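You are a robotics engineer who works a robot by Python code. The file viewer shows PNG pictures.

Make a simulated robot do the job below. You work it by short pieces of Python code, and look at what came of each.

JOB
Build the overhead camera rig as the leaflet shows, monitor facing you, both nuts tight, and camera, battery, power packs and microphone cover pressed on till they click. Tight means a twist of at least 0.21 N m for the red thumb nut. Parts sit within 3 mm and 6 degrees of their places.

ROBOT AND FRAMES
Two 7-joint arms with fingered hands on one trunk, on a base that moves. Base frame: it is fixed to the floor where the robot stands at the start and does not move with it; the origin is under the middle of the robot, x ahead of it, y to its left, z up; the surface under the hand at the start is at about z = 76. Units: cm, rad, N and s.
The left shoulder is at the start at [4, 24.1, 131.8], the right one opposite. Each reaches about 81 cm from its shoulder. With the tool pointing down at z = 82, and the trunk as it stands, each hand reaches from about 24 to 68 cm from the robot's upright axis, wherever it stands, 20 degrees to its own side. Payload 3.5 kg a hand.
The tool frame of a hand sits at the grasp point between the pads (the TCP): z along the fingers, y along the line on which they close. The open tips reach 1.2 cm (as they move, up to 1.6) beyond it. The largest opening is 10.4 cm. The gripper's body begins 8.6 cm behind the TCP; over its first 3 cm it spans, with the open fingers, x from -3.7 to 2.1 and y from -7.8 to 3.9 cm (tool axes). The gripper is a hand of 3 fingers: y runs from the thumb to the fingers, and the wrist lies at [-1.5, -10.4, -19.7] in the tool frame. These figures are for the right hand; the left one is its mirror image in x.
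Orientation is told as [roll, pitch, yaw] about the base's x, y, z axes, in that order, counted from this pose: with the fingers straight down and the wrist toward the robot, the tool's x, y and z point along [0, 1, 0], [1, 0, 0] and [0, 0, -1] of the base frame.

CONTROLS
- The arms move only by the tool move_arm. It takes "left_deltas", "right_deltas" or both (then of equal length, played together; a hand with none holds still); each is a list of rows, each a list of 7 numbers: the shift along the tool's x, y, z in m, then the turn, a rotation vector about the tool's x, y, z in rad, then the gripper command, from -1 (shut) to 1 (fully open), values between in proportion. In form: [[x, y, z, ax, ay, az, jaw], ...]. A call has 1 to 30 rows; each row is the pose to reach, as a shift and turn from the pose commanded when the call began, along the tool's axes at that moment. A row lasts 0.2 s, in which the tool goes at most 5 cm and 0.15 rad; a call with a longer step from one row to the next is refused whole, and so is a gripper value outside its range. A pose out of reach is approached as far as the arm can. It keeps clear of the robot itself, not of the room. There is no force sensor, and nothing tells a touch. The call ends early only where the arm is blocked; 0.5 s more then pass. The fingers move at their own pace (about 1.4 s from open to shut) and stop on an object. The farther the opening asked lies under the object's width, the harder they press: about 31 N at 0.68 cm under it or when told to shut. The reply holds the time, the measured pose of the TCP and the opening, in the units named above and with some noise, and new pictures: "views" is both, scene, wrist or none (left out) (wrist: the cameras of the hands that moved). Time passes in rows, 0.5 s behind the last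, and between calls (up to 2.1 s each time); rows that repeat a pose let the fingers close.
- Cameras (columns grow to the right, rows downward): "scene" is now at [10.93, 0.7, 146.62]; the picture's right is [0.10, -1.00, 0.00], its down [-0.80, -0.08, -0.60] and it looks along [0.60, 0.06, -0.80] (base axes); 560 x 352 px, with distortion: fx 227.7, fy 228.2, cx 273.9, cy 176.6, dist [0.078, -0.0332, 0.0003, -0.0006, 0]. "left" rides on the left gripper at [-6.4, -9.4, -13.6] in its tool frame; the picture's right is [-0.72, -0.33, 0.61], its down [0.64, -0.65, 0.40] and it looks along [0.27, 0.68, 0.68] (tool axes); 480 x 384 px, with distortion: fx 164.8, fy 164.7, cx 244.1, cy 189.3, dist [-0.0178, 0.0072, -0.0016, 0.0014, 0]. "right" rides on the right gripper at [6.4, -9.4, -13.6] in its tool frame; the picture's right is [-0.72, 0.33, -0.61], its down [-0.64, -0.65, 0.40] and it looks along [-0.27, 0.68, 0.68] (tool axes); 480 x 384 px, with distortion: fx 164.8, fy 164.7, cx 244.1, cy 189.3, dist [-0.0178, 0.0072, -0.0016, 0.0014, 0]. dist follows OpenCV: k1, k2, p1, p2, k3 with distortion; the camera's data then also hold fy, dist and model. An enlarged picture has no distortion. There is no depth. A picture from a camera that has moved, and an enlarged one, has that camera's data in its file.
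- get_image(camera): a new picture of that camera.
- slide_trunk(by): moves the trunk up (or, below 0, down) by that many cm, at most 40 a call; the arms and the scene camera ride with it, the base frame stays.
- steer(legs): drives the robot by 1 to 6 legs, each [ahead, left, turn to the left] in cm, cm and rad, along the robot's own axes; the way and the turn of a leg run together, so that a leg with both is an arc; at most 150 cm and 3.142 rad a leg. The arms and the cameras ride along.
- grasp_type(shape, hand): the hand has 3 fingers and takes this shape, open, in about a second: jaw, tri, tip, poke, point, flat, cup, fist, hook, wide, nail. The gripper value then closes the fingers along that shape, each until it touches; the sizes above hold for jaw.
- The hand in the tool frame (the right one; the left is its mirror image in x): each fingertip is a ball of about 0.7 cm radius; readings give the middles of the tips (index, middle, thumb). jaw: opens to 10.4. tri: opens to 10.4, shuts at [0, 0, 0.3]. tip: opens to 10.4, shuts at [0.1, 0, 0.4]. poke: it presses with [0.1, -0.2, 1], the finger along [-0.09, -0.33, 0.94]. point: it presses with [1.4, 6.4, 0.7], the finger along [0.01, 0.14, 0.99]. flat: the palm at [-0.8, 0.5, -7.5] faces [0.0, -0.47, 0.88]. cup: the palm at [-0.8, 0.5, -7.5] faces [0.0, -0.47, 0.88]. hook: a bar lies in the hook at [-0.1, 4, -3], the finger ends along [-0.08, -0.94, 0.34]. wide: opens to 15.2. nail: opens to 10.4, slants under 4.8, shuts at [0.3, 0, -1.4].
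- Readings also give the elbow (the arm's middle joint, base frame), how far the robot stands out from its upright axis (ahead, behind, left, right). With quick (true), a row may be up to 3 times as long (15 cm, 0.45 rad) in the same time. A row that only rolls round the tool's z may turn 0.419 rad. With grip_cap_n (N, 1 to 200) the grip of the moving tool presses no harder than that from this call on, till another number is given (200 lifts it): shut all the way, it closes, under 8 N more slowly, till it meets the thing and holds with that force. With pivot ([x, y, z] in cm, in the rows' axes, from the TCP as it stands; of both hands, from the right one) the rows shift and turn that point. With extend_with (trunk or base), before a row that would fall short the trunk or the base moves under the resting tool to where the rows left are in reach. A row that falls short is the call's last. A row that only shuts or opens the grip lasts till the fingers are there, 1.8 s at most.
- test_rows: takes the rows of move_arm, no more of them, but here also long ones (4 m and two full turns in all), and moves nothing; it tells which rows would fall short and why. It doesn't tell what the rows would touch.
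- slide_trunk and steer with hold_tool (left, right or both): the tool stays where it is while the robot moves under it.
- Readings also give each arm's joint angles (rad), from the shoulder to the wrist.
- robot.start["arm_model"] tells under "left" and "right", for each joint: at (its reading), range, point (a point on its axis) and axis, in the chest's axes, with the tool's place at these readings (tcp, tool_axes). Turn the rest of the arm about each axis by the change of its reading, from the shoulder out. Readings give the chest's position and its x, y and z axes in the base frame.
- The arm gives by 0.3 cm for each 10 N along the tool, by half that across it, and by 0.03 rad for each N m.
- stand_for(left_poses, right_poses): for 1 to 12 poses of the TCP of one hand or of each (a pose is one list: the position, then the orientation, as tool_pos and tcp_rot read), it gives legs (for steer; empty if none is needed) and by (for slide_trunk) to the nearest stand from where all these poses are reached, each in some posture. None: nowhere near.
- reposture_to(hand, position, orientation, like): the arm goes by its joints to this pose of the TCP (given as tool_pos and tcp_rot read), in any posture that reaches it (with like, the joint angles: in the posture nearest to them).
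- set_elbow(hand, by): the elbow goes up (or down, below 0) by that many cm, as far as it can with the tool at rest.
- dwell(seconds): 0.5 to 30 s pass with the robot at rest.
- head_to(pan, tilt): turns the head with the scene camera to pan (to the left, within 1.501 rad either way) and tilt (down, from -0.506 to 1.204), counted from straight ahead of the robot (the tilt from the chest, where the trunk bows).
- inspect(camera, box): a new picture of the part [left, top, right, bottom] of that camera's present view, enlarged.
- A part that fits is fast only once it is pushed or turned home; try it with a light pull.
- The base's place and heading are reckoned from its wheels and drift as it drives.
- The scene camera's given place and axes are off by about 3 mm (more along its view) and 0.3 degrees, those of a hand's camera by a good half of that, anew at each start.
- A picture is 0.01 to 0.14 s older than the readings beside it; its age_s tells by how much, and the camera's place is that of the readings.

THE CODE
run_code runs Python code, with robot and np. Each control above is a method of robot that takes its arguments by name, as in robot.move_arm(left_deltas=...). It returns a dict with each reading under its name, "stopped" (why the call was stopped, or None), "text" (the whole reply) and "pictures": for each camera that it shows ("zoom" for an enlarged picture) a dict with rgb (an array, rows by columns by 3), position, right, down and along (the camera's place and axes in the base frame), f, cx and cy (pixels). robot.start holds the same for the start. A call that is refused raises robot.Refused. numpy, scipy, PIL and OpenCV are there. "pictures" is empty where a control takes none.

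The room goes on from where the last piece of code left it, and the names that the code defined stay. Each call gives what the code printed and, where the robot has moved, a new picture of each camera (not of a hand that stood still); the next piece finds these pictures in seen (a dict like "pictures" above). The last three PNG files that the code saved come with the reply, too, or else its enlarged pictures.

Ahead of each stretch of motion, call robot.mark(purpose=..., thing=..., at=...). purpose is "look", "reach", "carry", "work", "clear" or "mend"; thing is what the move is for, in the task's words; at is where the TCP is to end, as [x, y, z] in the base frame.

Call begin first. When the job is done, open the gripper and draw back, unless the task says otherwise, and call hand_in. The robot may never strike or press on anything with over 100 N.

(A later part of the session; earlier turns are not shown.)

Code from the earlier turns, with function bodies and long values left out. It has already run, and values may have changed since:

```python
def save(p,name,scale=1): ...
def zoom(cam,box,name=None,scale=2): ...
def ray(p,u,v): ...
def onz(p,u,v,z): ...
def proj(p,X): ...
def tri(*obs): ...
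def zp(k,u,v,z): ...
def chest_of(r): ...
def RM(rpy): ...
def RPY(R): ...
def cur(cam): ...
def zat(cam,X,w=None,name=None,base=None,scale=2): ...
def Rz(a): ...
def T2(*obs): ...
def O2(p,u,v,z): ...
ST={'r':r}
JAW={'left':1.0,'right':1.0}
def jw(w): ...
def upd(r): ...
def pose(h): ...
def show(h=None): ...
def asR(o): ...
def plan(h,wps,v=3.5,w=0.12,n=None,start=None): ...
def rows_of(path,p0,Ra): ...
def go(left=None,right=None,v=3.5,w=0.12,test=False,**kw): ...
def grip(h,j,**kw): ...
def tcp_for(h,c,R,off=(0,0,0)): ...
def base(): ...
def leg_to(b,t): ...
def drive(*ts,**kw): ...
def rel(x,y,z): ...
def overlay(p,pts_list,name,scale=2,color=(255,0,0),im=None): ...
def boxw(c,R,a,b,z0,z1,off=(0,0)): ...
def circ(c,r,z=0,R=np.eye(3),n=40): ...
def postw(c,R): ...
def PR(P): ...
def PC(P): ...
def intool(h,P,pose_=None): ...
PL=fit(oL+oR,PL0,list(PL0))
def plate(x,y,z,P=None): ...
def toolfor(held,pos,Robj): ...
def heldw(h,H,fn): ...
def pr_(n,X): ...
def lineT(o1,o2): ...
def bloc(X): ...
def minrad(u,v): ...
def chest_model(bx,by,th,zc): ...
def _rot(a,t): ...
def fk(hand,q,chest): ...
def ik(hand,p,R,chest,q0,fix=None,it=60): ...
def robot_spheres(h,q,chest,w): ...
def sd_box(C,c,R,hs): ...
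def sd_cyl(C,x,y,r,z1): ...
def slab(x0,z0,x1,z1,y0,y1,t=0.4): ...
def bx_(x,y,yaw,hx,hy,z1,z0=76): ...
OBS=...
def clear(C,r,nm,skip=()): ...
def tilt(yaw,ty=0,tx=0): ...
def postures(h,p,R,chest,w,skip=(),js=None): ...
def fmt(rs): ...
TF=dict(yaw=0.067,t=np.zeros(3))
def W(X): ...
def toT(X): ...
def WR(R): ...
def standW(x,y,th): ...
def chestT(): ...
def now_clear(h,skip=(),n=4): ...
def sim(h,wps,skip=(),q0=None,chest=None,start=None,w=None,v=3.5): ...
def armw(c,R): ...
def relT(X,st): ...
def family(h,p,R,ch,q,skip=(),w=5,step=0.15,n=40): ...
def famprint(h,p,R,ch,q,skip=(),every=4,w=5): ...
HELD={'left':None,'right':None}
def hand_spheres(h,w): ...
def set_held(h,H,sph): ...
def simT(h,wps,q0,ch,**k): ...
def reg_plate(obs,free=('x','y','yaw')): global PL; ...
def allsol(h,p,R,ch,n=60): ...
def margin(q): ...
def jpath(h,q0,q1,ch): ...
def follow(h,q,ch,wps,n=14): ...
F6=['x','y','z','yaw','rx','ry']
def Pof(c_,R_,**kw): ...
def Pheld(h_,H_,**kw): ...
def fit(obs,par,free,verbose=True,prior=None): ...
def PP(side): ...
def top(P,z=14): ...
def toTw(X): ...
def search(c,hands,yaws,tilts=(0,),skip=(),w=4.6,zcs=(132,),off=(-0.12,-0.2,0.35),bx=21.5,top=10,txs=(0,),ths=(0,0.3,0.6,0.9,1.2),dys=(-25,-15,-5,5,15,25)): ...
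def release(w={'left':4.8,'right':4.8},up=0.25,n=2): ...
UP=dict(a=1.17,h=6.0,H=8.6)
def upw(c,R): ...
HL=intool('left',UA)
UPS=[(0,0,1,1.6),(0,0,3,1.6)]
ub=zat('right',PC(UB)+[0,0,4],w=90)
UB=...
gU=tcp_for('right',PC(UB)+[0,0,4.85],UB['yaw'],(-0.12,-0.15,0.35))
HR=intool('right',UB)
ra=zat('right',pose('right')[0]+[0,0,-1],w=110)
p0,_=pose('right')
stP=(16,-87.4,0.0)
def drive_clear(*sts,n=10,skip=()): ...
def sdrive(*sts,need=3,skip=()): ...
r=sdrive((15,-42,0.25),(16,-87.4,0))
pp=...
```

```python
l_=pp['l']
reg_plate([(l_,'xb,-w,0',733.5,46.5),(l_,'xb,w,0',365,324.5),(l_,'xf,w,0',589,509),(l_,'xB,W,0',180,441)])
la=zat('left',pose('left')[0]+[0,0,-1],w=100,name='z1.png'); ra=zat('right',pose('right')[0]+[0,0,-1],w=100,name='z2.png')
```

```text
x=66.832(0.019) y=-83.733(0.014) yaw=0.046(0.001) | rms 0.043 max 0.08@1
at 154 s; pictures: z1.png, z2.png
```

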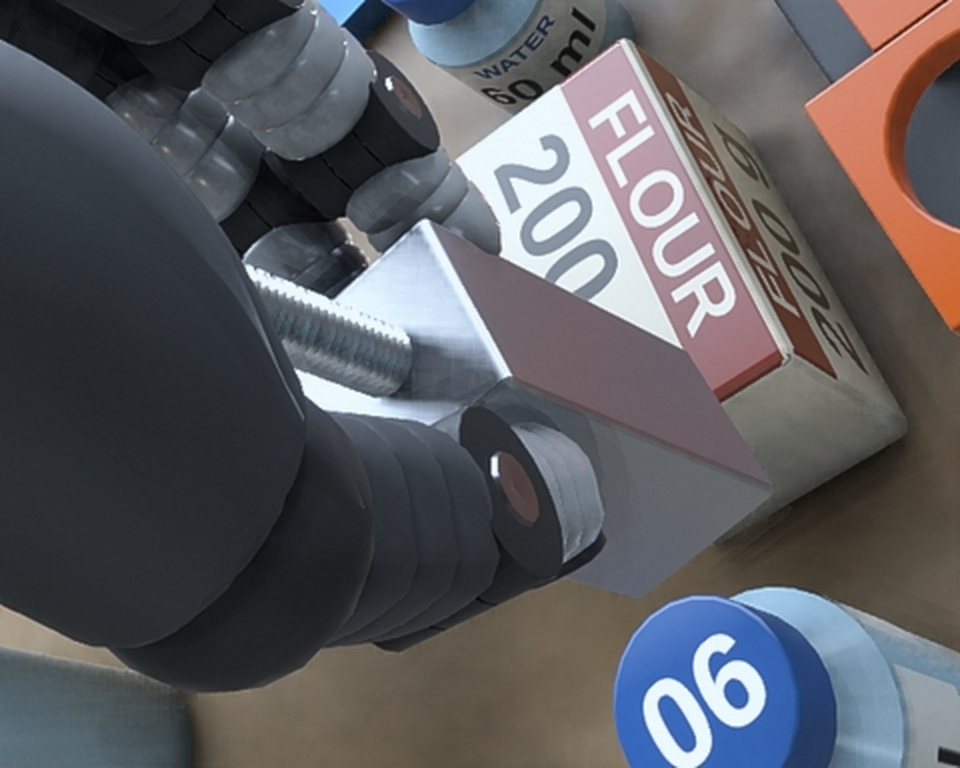

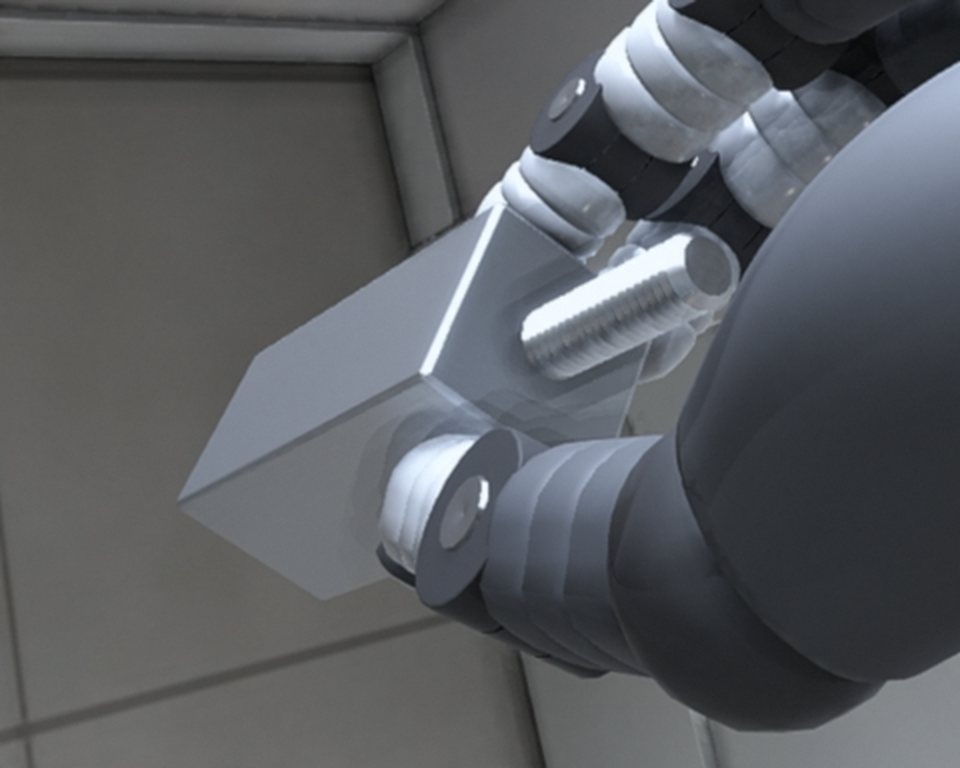

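```python
P0=Pheld('left',HL,**UP)
uL=fit([(la,'a,-a,h',426,216),(la,'-a,-a,h',509,376),(la,'-a,-a,0',774,490),(la,'-a,a,0',640,599),(la,'a,-a,0',687,350),(la,['a,-a,h','a,a,h'],337,298),(la,['-a,a,0','-a,a,h'],568,576)],P0,F6,prior={'z':(P0['z'],.5)}); HL=intool('left',uL)
P0=Pheld('right',HR,**UP)
uR=fit([(ra,'a,a,h',500,201),(ra,'-a,a,h',423,374),(ra,'-a,a,0',177,503),(ra,'-a,-a,0',323,600),(ra,'a,a,0',256,356),(ra,'0,0,H',708,267),(ra,['a,-a,h','-a,-a,h'],637,385),(ra,['a,a,h','a,-a,h'],592,272)],P0,F6,prior={'z':(P0['z'],.5)}); HR=intool('right',uR)
tl=toolfor(HL,plate(0,PL['D'],14.9),PL['yaw']); tr=toolfor(HR,plate(0,-PL['D'],14.9),PL['yaw'])
up=np.array([0,0,14.])
go(left=[(tl[0]+up,tl[1])],right=[(tr[0]+up,tr[1])]); show()
r=upd(robot.slide_trunk(by=-13.5)); show()
lp=zat('left',plate(0,PL['D'],15),w=110,name='z1.png'); rp=zat('right',plate(0,-PL['D'],15),w=110,name='z2.png'); x2=zat('scene',plate(0,-PL['D'],14),name='z3.png')
```

```text
x=53.393(0.029) y=-59.755(0.027) z=91.040(0.053) yaw=0.135(0.01) rx=-0.019(0.005) ry=-0.015(0.005) | rms 0.015 max 0.02@0
left in tool: origin [ 0.01 -0.18  5.22] rot vs upright [-0.022 -0.009  0.035]
x=55.850(0.019) y=-139.464(0.034) z=97.435(0.052) yaw=-0.667(0.01) rx=-0.026(0.005) ry=0.017(0.004) | rms 0.018 max 0.03@2
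right in tool: origin [ 0.12 -0.26  5.14] rot vs upright [-0.03  -0.004  0.034]
left at [66.18, -65.22, 111.28] [0.016, 0.005, 0.017] w 1.56 err [-0.02  0.14 -0.04]
right at [68.11, -102.51, 111.27] [0.035, 0.004, 0.013] w 1.94 err [ 0.13 -0.01  0.04]
left [66.18, -65.22, 111.28] [0.016, 0.005, 0.017] w 1.56 q [0.173, 0.204, -0.325, 1.742, 0.019, -1.237, 0.361] el [29.47, -55.72, 126.74]
right [68.11, -102.51, 111.27] [0.035, 0.004, 0.013] w 1.94 q [0.684, 0.684, -1.185, 1.7, 0.325, -1.065, 1.136] el [39.91, -125.91, 136.53]
t 158.3 base [19.99, -85.14, 0.02] chest [20.6, -85.16, 155.36] out [52.7, 24.0, 35.5, 48.4]
left [66.12, -65.2, 97.9] [0.014, 0.005, 0.017] w 1.56 q [0.152, 0.141, -0.258, 1.772, -0.014, -1.248, 0.286] el [29.03, -57.44, 112.5]
right [68.09, -102.51, 97.72] [0.028, 0.005, 0.011] w 1.94 q [0.38, 0.504, -0.71, 1.724, 0.199, -1.173, 0.78] el [35.62, -122.0, 116.89]
t 160.6 base [19.99, -85.14, 0.02] chest [21.1, -85.14, 141.87] out [52.7, 24.0, 33.4, 44.6]
at 161 s; pictures: scene, right, left, z1.png, z2.png, z3.png
```

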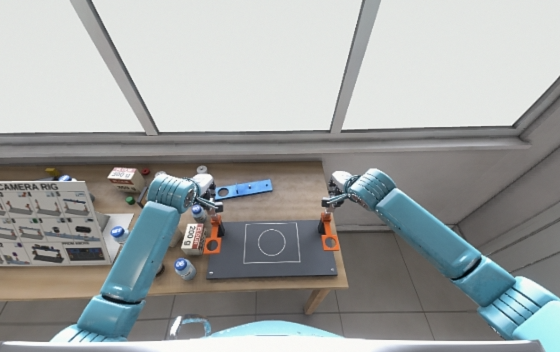

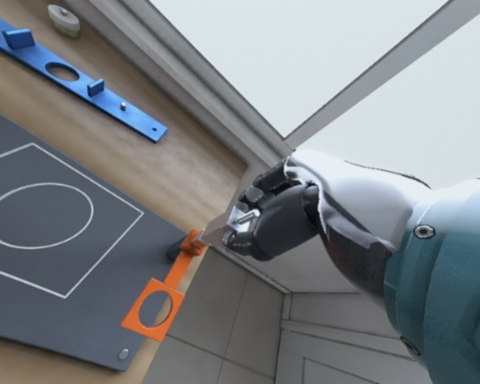

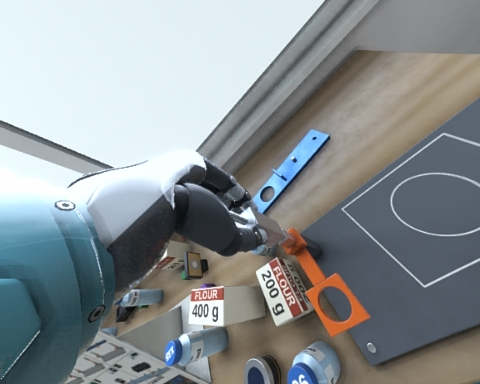

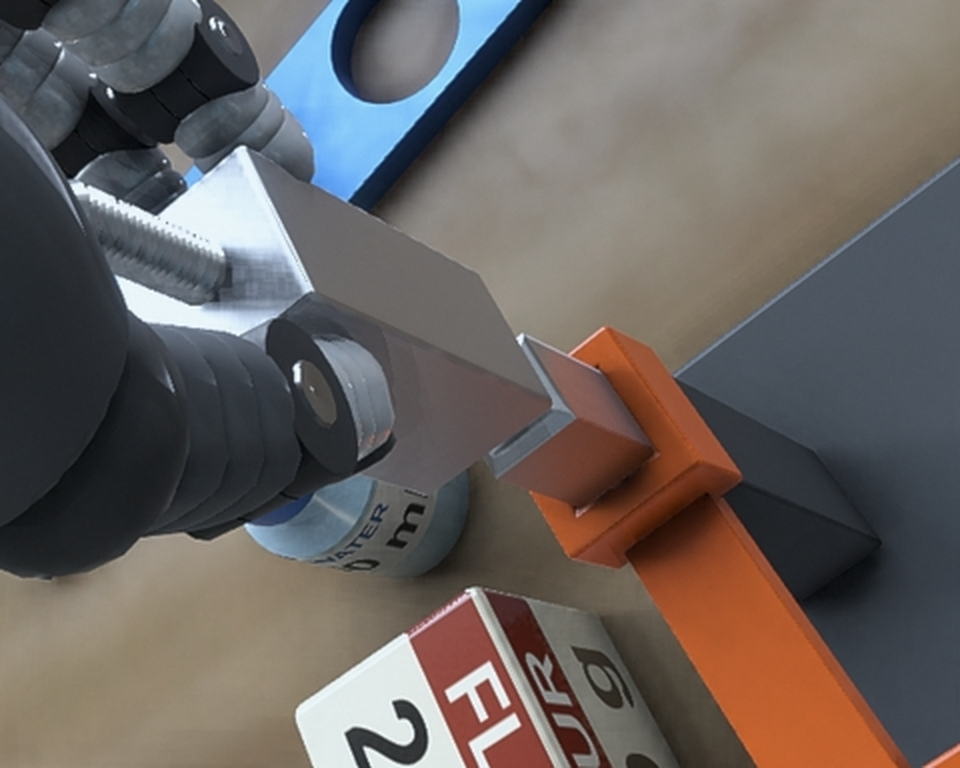

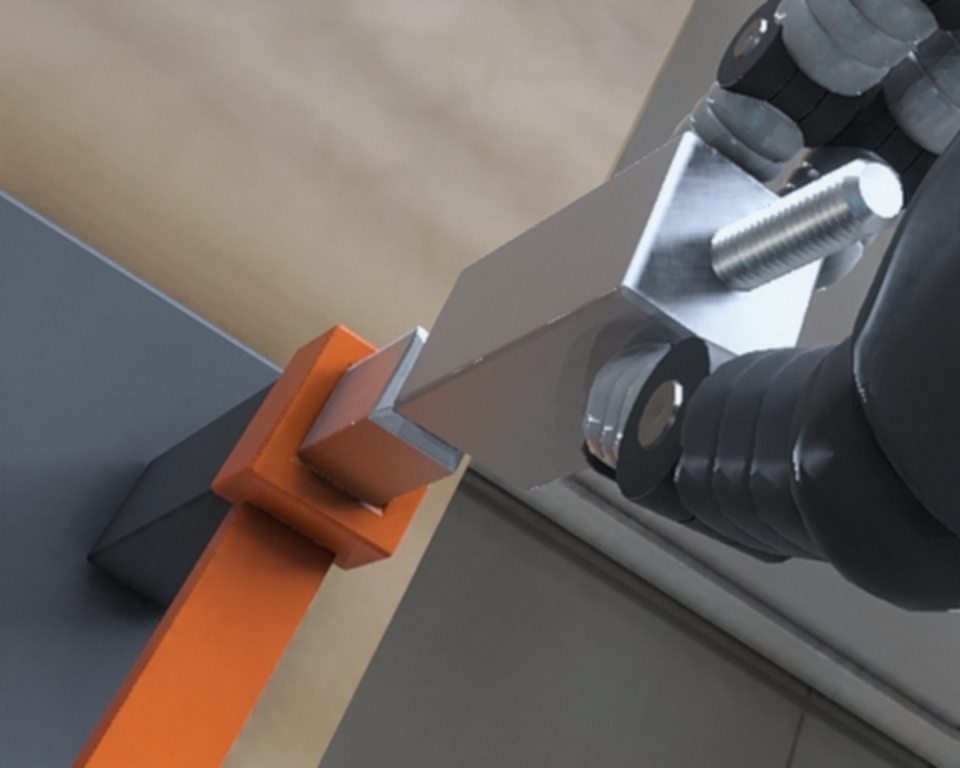

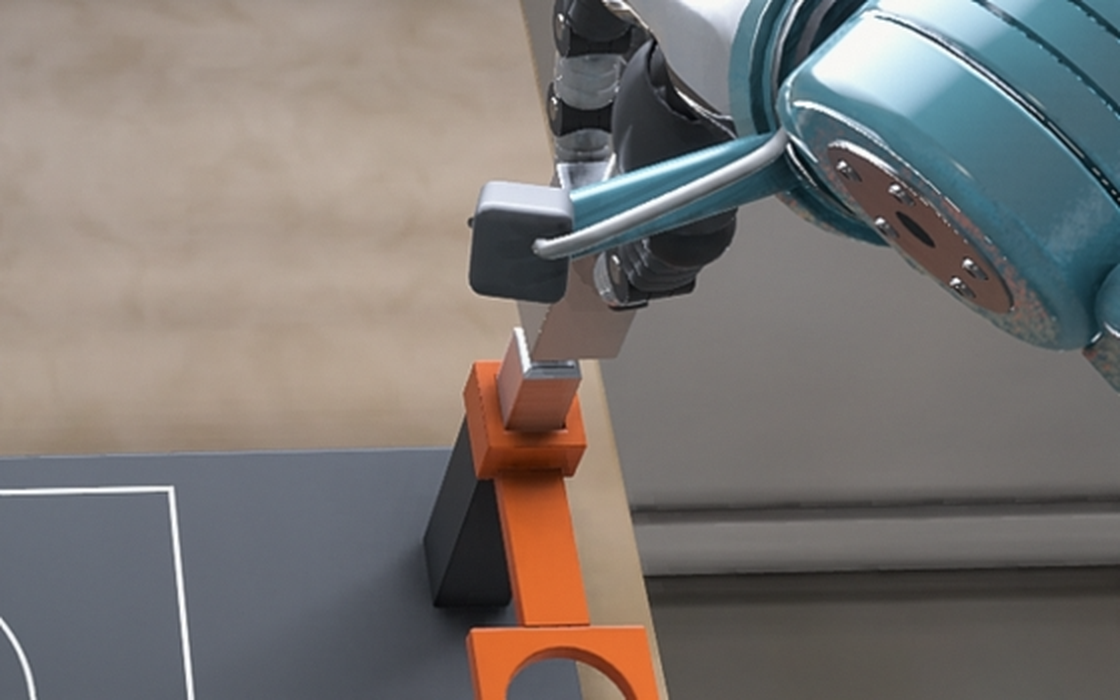

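```python
P0=Pheld('left',HL,**UP)
uL=fit([(lp,'a,-a,h',242,145),(lp,'-a,-a,h',314,291),(lp,'-a,-a,0',554,404),(lp,'-a,a,0',431,494),(lp,'a,-a,0',479,273)],P0,F6,prior={'z':(P0['z'],1)}); HL=intool('left',uL)
pL=fit([(lp,'-b,-b,H',576,419),(lp,'b,-b,H',523,334),(lp,'-b,b,H',496,478),(lp,'-b,-b,11',654,449),(lp,'-b,b,11',579,507),(lp,'-a,-a,0',881,543),(lp,'a,-a,0',816,453)],PP(1),['x','y','yaw','rx','ry']); print(top(pL))
P0=Pheld('right',HR,**UP)
uR=fit([(rp,'a,a,h',689,129),(rp,'-a,a,h',621,289),(rp,'-a,a,0',395,407),(rp,'-a,-a,0',529,490),(rp,'a,a,0',463,270),(rp,'0,0,H',881,189)],P0,F6,prior={'z':(P0['z'],1)}); HR=intool('right',uR)
pR=fit([(rp,'-b,b,H',366,419),(rp,'b,b,H',419,327),(rp,'-b,-b,H',455,473),(rp,'-b,b,11',299,453),(rp,'-b,-b,11',382,505),(rp,'-a,a,0',87,558),(rp,'a,a,0',148,463)],PP(-1),['x','y','yaw','rx','ry']); print(top(pR))
fit([(x2,'-a,a,0',531,361),(x2,'-a,-a,0',617,357)],uR,['x','y']); print(top(fit([(x2,'-b,b,H',521,378),(x2,'-b,-b,H',581,378)],pR,['x','y'])))
```

```text
x=65.952(0.023) y=-65.087(0.022) z=92.675(0.029) yaw=0.022(0.01) rx=0.004(0.005) ry=0.010(0.005) | rms 0.015 max 0.03@0
left in tool: origin [ 0.04 -0.14  5.23] rot vs upright [-0.01   0.005  0.005]
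x=65.911(0.023) y=-65.098(0.021) yaw=0.045(0.011) rx=-0.001(0.002) ry=0.002(0.002) | rms 0.036 max 0.07@5
[ 65.944 -65.083  91.2  ]
x=67.674(0.023) y=-102.304(0.02) z=92.588(0.029) yaw=0.076(0.01) rx=0.007(0.004) ry=0.006(0.004) | rms 0.013 max 0.02@1
right in tool: origin [ 0.07 -0.39  5.14] rot vs upright [-0.02   0.002  0.065]
x=67.592(0.023) y=-102.093(0.021) yaw=0.052(0.011) rx=0.004(0.002) ry=0.002(0.002) | rms 0.025 max 0.05@5
[  67.619 -102.147   91.2  ]
x=67.785(0.024) y=-102.035(0.021) | rms 0.007 max 0.01@0
x=67.752(0.024) y=-101.767(0.021) | rms 0.025 max 0.03@0
[  67.779 -101.822   91.2  ]
at 161 s; pictures: none, as the robot has not moved
```

```python
cL=np.array([65.94,-65.085,0]); cR=np.array([67.62,-102.13,0]); yw=0.047
robot.mark(purpose='work',thing='upper posts onto the lower posts',at=(cL+[0,0,93.4]).tolist())
tl=toolfor(HL,cL+[0,0,90.3],yw); tr=toolfor(HR,cR+[0,0,90.3],yw)
go(left=[toolfor(HL,cL+[0,0,91.8],yw),tl],right=[toolfor(HR,cR+[0,0,91.8],yw),tr],v=0.6,w=0.03)
lp=zat('left',plate(0,PL['D'],14),w=110); overlay(lp,heldw('left',HL,upw),'z1.png')
rp=zat('right',plate(0,-PL['D'],14),w=110); overlay(rp,heldw('right',HR,upw),'z2.png');
```

```text
left at [66.05, -65.18, 95.41] [0.017, -0.002, 0.034] w 1.56 err [-0.01 -0.   -0.12]
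right at [68.03, -102.32, 95.33] [0.027, -0.004, -0.021] w 1.78 err [ 0.03 -0.01 -0.11]
at 162 s; pictures: scene, right, left, z1.png, z2.png
```

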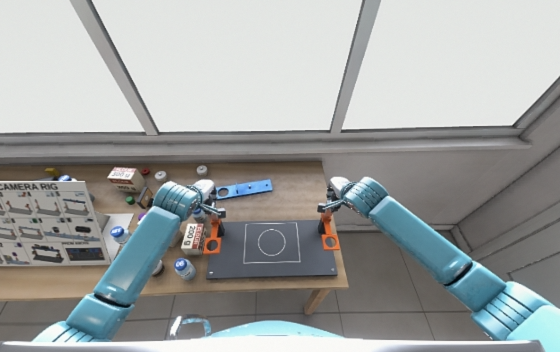

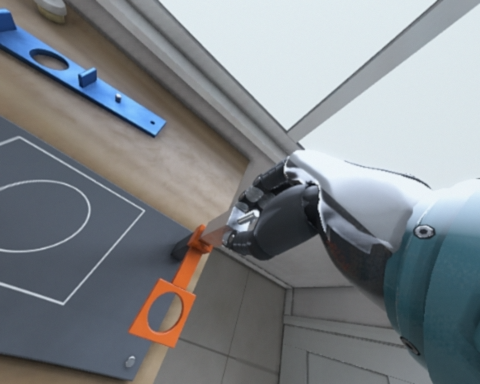

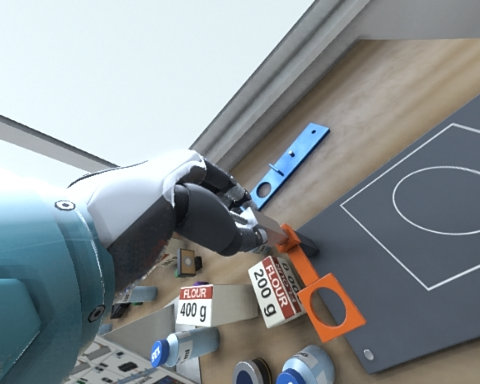

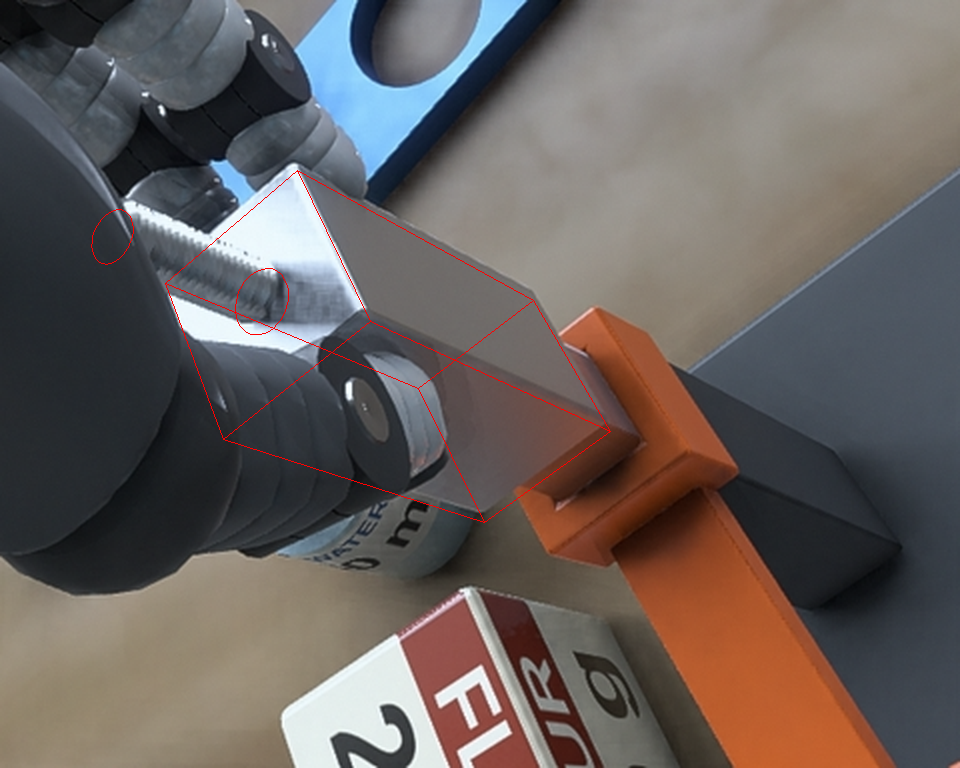

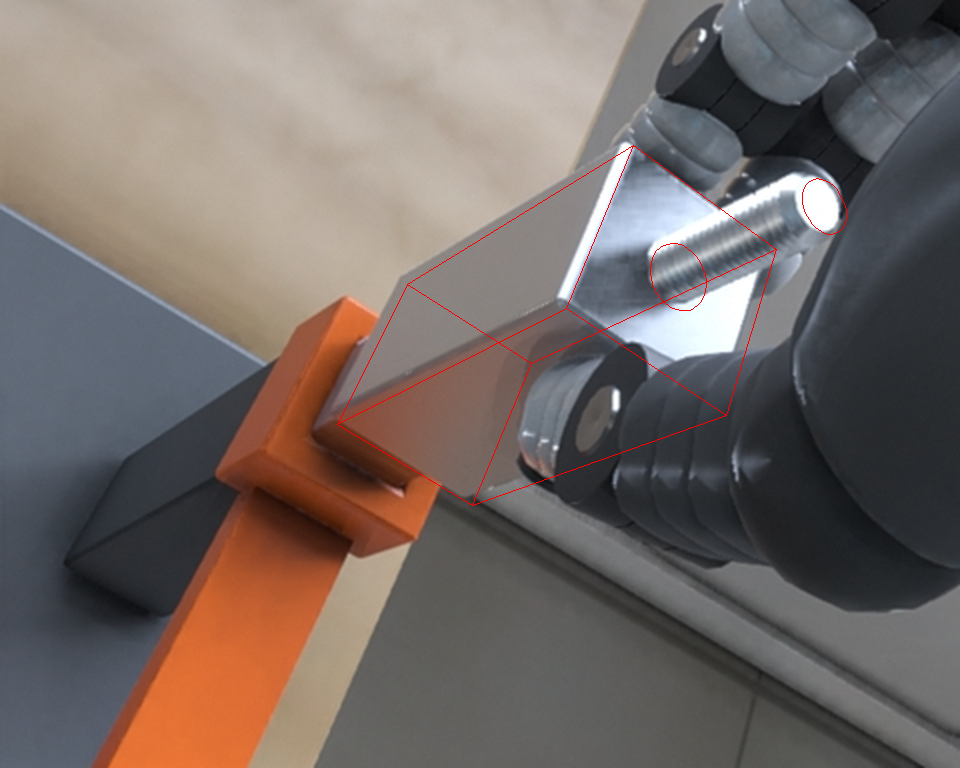

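```python
pl,_=pose('left'); pr,_=pose('right')
go(left=[(pl+[0,0,-2.3],None)],right=[(pr+[0,0,-2.3],None)],v=0.8)
x1=zat('scene',plate(0,PL['D'],12),name='z1.png'); x2=zat('scene',plate(0,-PL['D'],12),name='z2.png'); rp=zat('right',plate(0,-PL['D'],13),w=100,name='z3.png')
```

```text
left at [66.02, -65.27, 93.48] [0.016, -0.005, 0.035] w 1.57 err [-0.03 -0.09  0.37]
right at [68.07, -102.33, 93.49] [0.03, -0.007, -0.02] w 1.85 err [ 0.04 -0.01  0.46]
at 163 s; pictures: scene, right, left, z1.png, z2.png, z3.png
```

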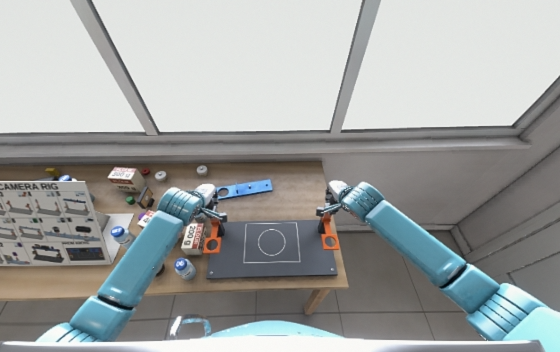

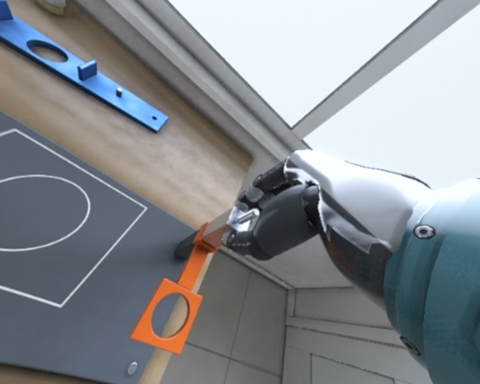

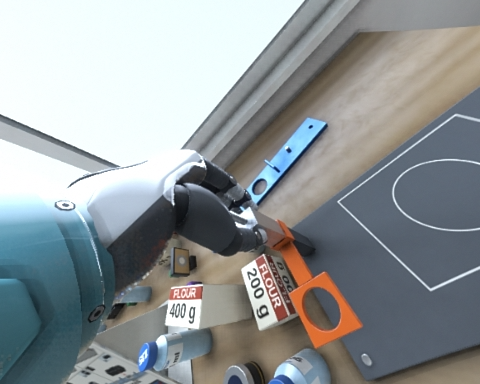

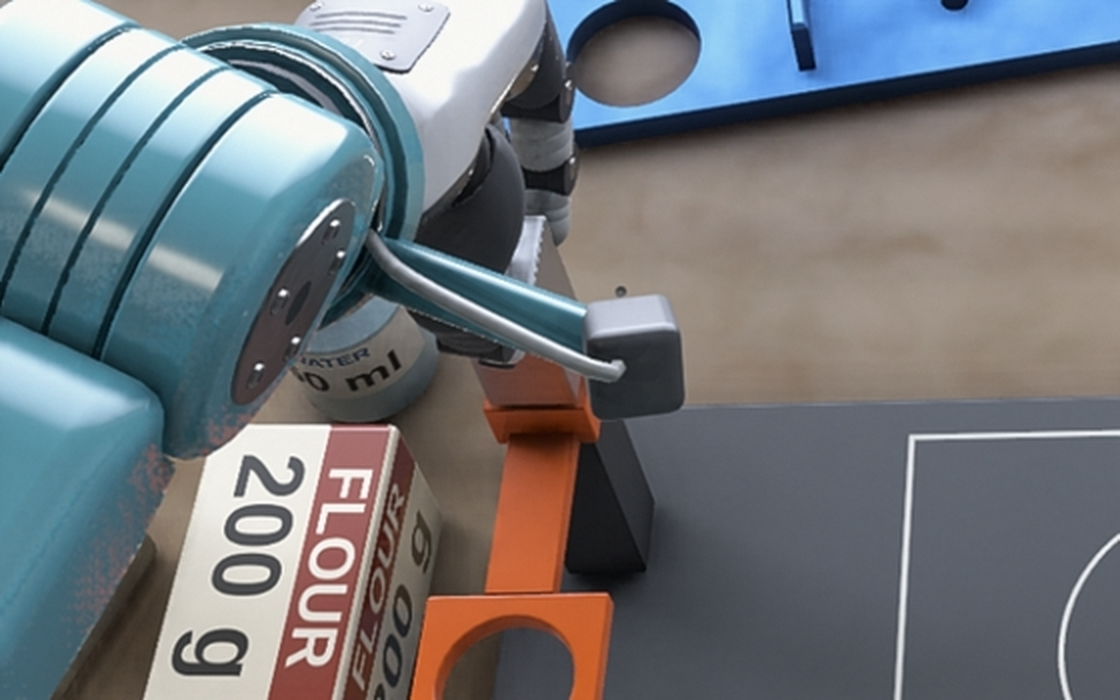

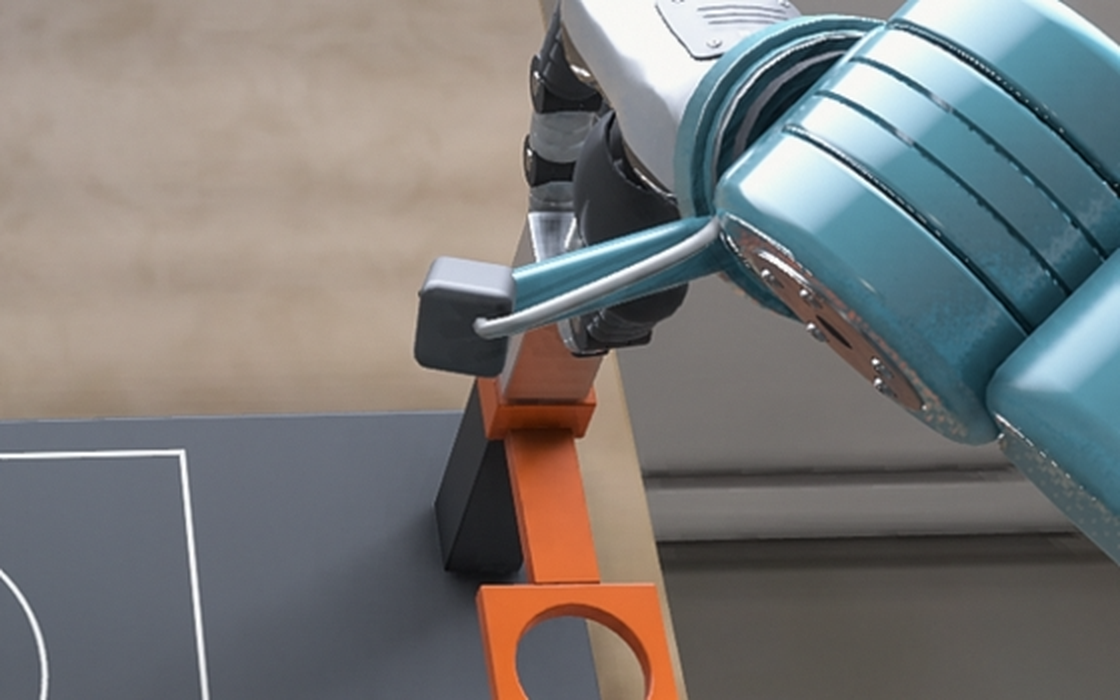

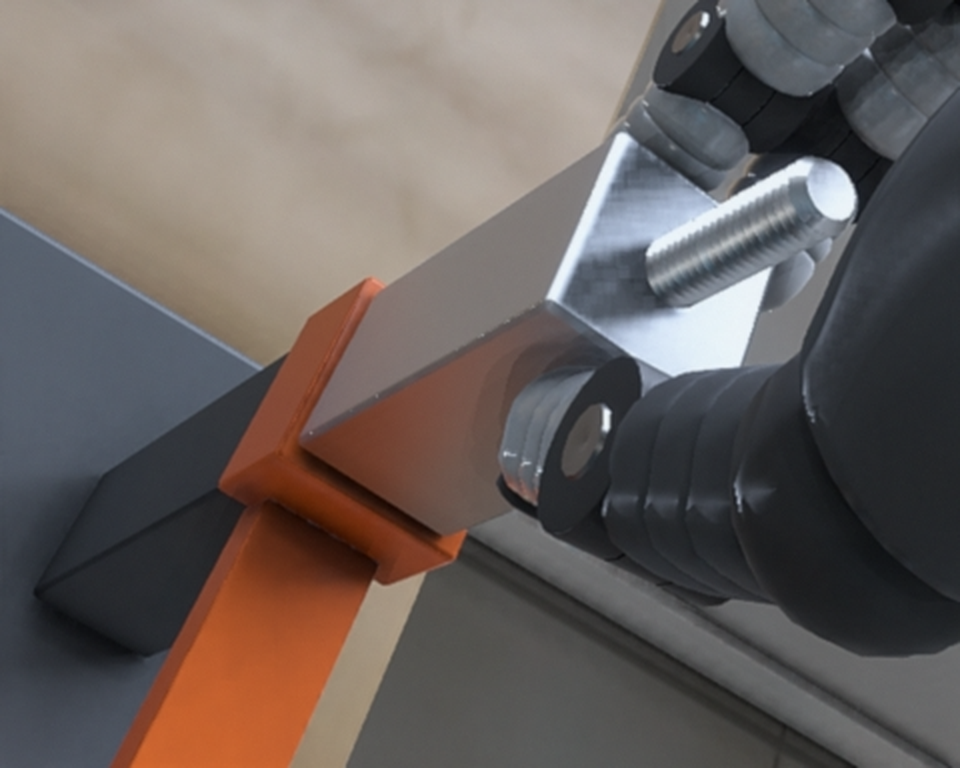

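```python
def release(w={'left':4.8,'right':4.8}):
    a={}
    for h,x in w.items(): a[h+'_deltas']=[[0,0,0,0,0,0,jw(x)]]; JAW[h]=jw(x); HELD[h]=None
    r=upd(robot.move_arm(**a)); print({h:(r[h+'_width'],r[h+'_tool_pos']) for h in w}); return r
OBS.update(postL=bx_(61.7,-68.9,0,1.3,1.3,97),postR=bx_(61.7,-105.9,0,1.3,1.3,97))
l_=pp['l']; s_=pp['s']
print('hole R',toT(O2(l_,299,111,77.4)),toT(O2(s_,476,75,77.4)),'corners',toT(O2(l_,293,82,77.4)),toT(O2(l_,354,94,77.4)),'centre',toT(O2(s_,219,120,77.4)))
bL=np.array([76.1,-49.6,76.8]); bR=np.array([83.0,-86.1,76.8]); yb=0.19
for st,zc in(((21.5,-72,0.2),130),((21.5,-76,0.2),130),((21.5,-76,0.15),127)):
    ch=chest_model(*st,zc); print(st,zc)
    for h,c,e in(('left',bL,[61.7,-68.9,0]),('right',bR,[61.7,-105.9,0])):
        q=ik(h,c+[0,0,.4],tilt(yb),ch,[.5,.3,-.4,1.2,0,-.8,.5],fix=(2,-0.4))
        if q is None: print(h,'no ik'); continue
        q2,m=follow(h,q,ch,[(c+[0,0,22],tilt(yb)),(np.array(e)+[0,0,100],tilt(0)),(np.array(e)+[0,0,95],tilt(0))])
        print(h,q.round(2),clear(*robot_spheres(h,q,ch,7))[:3],None if q2 is None else q2.round(2),round(m,2))
```

```text
hole R [ 82.792 -85.548  77.4  ] [ 82.945 -85.159  77.4  ] corners [ 85.813 -87.032  77.4  ] [ 80.216 -88.043  77.4  ] centre [ 79.65  -66.965  77.4  ]
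(21.5, -72, 0.2) 130
left [ 0.63 -0.06 -0.4   0.8  -0.12 -0.75  0.48] [(0.9, 'fl400', 'hand'), (4.3, 'b60', 'cam'), (6.3, 'mon', 'hand')] [ 0.33 -0.16 -0.8   1.86 -0.28 -1.61  0.54] 0.19
right [ 0.56  0.26 -0.4   0.95  0.26 -0.73  0.26] [(5.8, 'postR', 'fore'), (6.8, 'sill', 'hand'), (9.7, 'wall', 'hand')] [-0.41  0.59  0.44  2.31  0.56 -1.31  0.31] 0.11
(21.5, -76, 0.2) 130
left [ 0.64  0.01 -0.4   0.8  -0.01 -0.73  0.4 ] [(0.9, 'fl400', 'hand'), (4.3, 'b60', 'cam'), (6.3, 'mon', 'hand')] [ 0.34 -0.04 -0.76  1.94 -0.18 -1.62  0.53] 0.22
right [ 0.59  0.17 -0.4   0.9   0.15 -0.73  0.31] [(5.3, 'postR', 'fore'), (6.8, 'sill', 'hand'), (9.7, 'wall', 'hand')] [-0.33  0.52  0.32  2.37  0.43 -1.4   0.35] 0.05
(21.5, -76, 0.15) 127
left [ 0.56  0.12 -0.4   1.1   0.02 -0.91  0.43] [(0.9, 'fl400', 'hand'), (4.3, 'b60', 'cam'), (6.0, 'b135', 'fore')] [ 0.42  0.01 -0.78  2.05 -0.14 -1.76  0.6 ] 0.08
right [ 0.61  0.14 -0.4   1.01  0.14 -0.85  0.29] [(4.7, 'postR', 'fore'), (6.8, 'sill', 'hand'), (7.9, 'armR', 'fore')] [-0.17  0.47  0.31  2.41  0.44 -1.57  0.28] 0.03
at 163 s; pictures: none, as the robot has not moved
```

```python
robot.mark(purpose='clear',thing='upper posts',at=(pose('left')[0]+[0,0,12]).tolist())
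release()
pl,_=pose('left'); pr,_=pose('right'); hd=base()[2]
stS=(21.5,-74,0.2)
xl=relT(bL+[0,0,28],stS); xr=relT(bR+[0,0,28],stS)
go(left=[(pl+[0,0,6],None),(rel(*xl),hd+yb-0.2,jw(7))],right=[(pr+[0,0,6],None),(rel(*xr),hd+yb-0.2,jw(7))])
f1=zoom('scene',[115,180,235,255],'z1.png'); f2=zat('left',W([62.5,-49.5,84]),w=130,name='z2.png'); f3=zoom('scene',[190,190,360,296],'z3.png')
```

```text
{'left': (4.7, [65.99, -65.25, 93.28]), 'right': (4.81, [67.99, -102.31, 93.15])}
left at [78.22, -70.8, 104.66] [0.003, 0.006, 0.013] w 7.03 err [ 0.14  0.11 -0.14]
right at [78.17, -107.93, 104.7] [-0.001, -0.002, 0.014] w 6.86 err [-0.16  0.12 -0.1 ]
at 167 s; pictures: scene, right, left, z1.png, z2.png, z3.png
```

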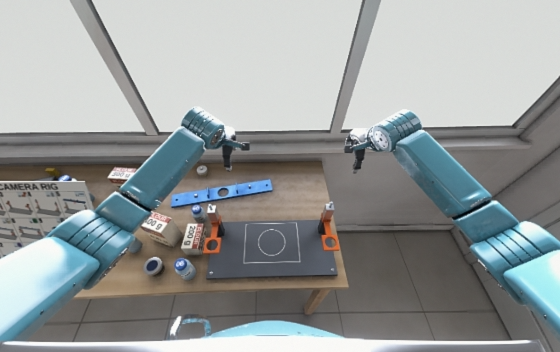

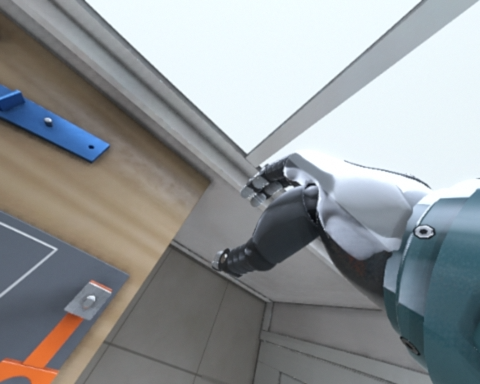

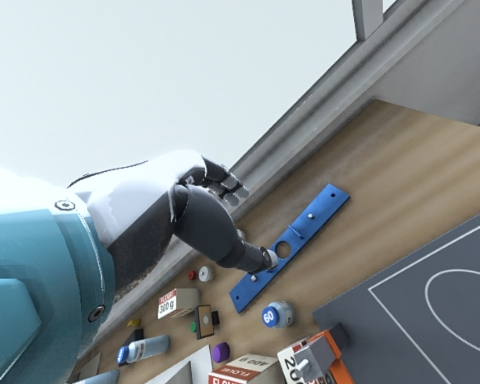

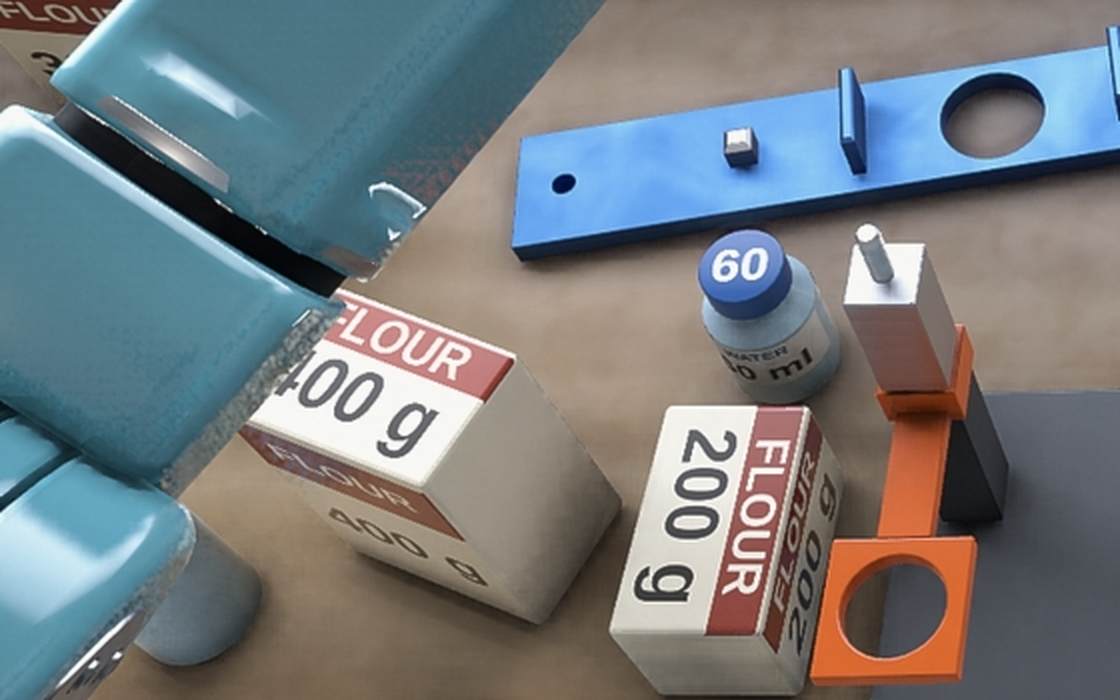

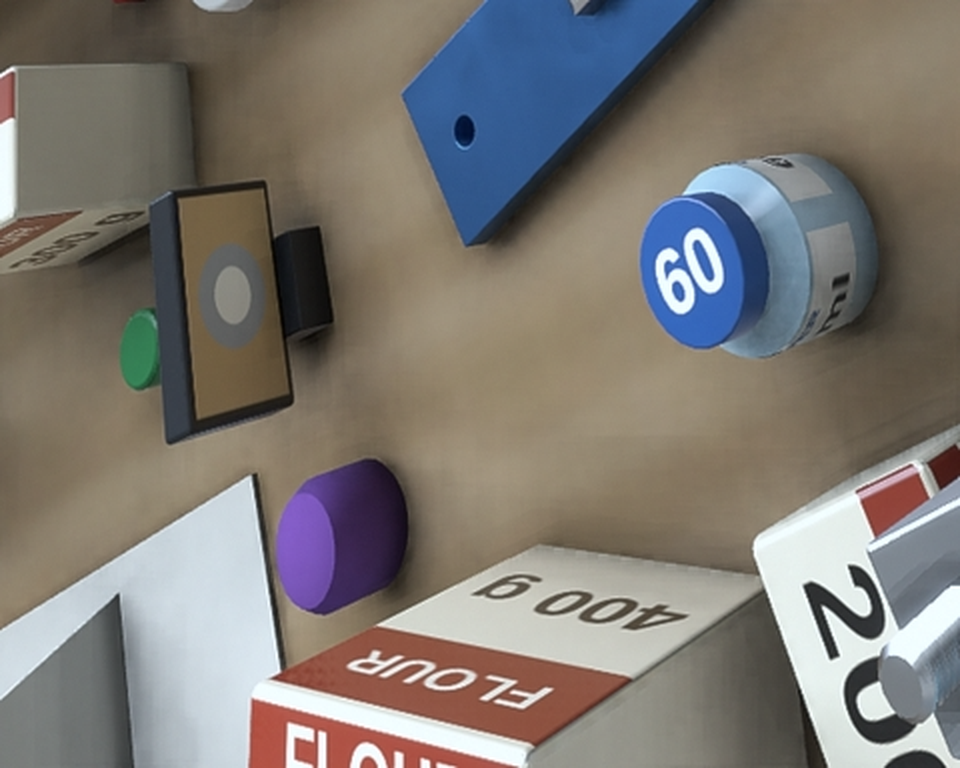

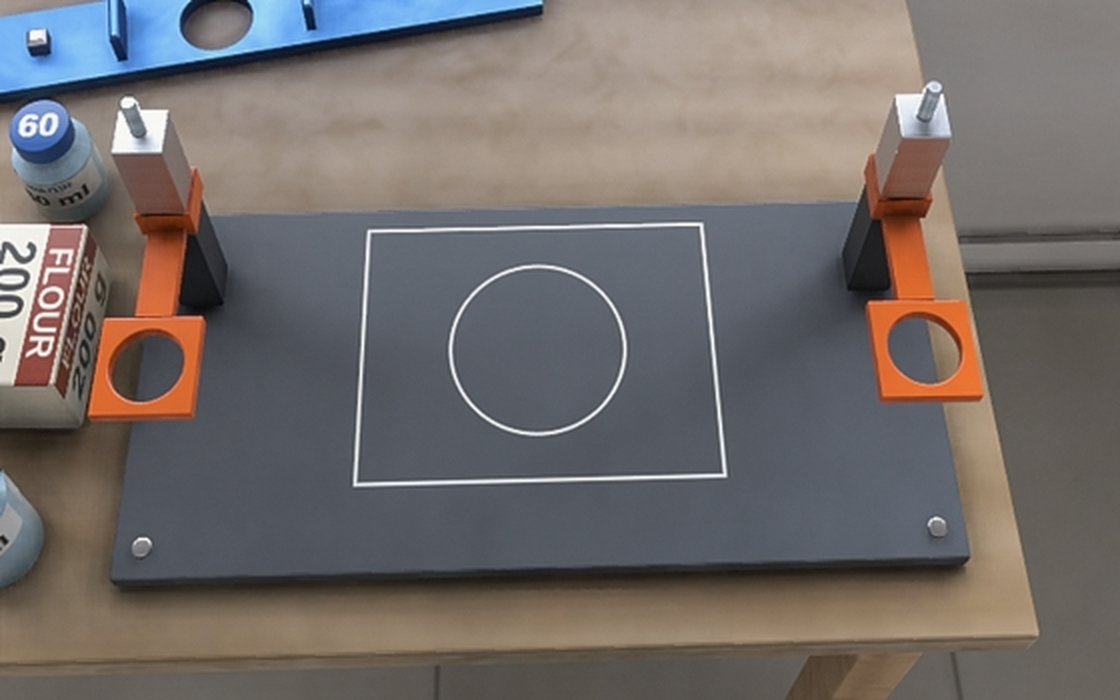

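```python
print('fl400 BR top',toT(T2((f1,515,356),(f2,531,745))[0]),'bottoms',[toT(O2(f2,u,v,76.2)).round(1) for u,v in((540,545),(762,577))],toT(O2(f1,538,626,76.2)).round(1),'BL top',toT(O2(f2,254,688,88.5)))
print('b60',toT(T2((f1,741,263),(f2,690,272))[0]),'cover',toT(O2(f2,365,522,76.2)),toT(O2(f2,305,551,79.6)),'hole L',toT(O2(f2,464,131,77.4)),'corners',toT(O2(f2,401,97,77.4)),toT(O2(f2,466,246,77.4)))
print('fl200',[toT(O2(f1,u,v,76.2)).round(1) for u,v in((800,697),(643,695))],[toT(O2(f1,u,v,z)).round(1) for u,v in((758,637),(611,632),(808,406)) for z in(82,)])
print('mon top',[toT(O2(f2,u,v,82.3)).round(1) for u,v in((173,192),(189,437),(149,206),(167,444))])
```

```text
fl400 BR top [ 62.427 -53.705  87.458] bottoms [array([ 65.5, -46.5,  76.2]), array([ 62.5, -54. ,  76.2])] [ 57.1 -51.8  76.2] BL top [ 65.472 -46.732  88.5  ]
b60 [ 68.656 -59.521  83.269] cover [ 68.369 -39.315  76.2  ] [ 68.206 -39.803  79.6  ] hole L [ 76.564 -49.306  77.4  ] corners [ 78.914 -46.849  77.4  ] [ 73.41  -47.929  77.4  ]
fl200 [array([ 54.1, -62.4,  76.2]), array([ 54.3, -56.4,  76.2])] [array([ 54.2, -62.3,  82. ]), array([ 54.5, -57. ,  82. ]), array([ 63.2, -62.5,  82. ])]
mon top [array([ 79.3, -39.1,  82.3]), array([ 72.2, -38.2,  82.3]), array([ 79.5, -37.7,  82.3]), array([ 72.4, -37. ,  82.3])]
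at 167 s; pictures: none, as the robot has not moved
```

```python
OBS.update(fl400=bx_(61.3,-49.15,-0.38,2.95,4.1,87.6),b60=('cyl',68.6,-59.6,2.1,83.5),cover=('cyl',68.3,-39.6,1.6,79.7),mon=bx_(75.9,-38,-0.11,3.6,1,82.3),fl200=bx_(58.6,-59.6,0,4.5,2.9,82.3))
bL=np.array([76.55,-49.3,76.8]); bR=np.array([82.9,-85.7,76.8]); yb=0.173
ch=chest_model(*stS,130); q=ik('left',bL+[0,0,.4],tilt(yb),ch,[.5,.3,-.4,1.2,0,-.8,.5],fix=(2,-0.4)); print(clear(*robot_spheres('left',q,ch,7))[:3])
robot.mark(purpose='reach',thing='beam',at=W(bL).tolist())
r=sdrive(stS)
r=upd(robot.slide_trunk(by=-12)); show(); now_clear('left'); now_clear('right')
b1=zat('left',W(bL+[1,-5,0]),w=170,name='z1.png'); b2=zat('right',W(bR+[-1,5,0]),w=170,name='z2.png')
```

```text
[(3.0, 'fl400', 'hand'), (5.8, 'b60', 'cam'), (6.4, 'lamp2', 'hand')]
drive clear (8.9, 'postR', 'hand', 'right') max base x 21.5
left [79.42, -45.06, 104.71] [0.002, 0.007, 0.24] w 7.03 q [0.724, 0.208, -0.66, 1.33, 0.22, -1.257, 0.583] el [42.35, -38.78, 120.47]
right [87.83, -81.45, 104.65] [0.0, -0.001, 0.242] w 6.86 q [0.674, 0.485, -0.627, 1.44, 0.421, -1.183, 0.524] el [56.2, -102.25, 121.33]
t 168.9 base [26.43, -72.08, 0.249] chest [27.02, -72.11, 141.94] out [65.2, 24.0, 35.9, 44.3]
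left [79.51, -45.03, 92.62] [0.002, 0.007, 0.24] w 7.03 q [0.641, 0.096, -0.445, 1.426, 0.065, -1.325, 0.426] el [42.11, -41.83, 105.92]
right [87.88, -81.43, 92.8] [0.0, -0.003, 0.243] w 6.86 q [0.595, 0.393, -0.422, 1.531, 0.312, -1.267, 0.4] el [55.35, -100.23, 106.92]
t 171.0 base [26.44, -72.06, 0.249] chest [28.66, -71.62, 129.86] out [65.2, 24.0, 32.2, 41.6]
left clear [(8.0, 'fl400', 'hand'), (11.2, 'b60', 'hand'), (11.7, 'leaflet', 'hand'), (12.1, 'mon', 'hand')] q [0.641, 0.096, -0.445, 1.426, 0.065, -1.325, 0.426]
right clear [(7.0, 'postR', 'fore'), (9.2, 'sill', 'hand'), (11.8, 'window', 'hand'), (12.3, 'wall', 'hand')] q [0.595, 0.393, -0.422, 1.531, 0.312, -1.267, 0.4]
at 171 s; pictures: scene, right, left, z1.png, z2.png
```

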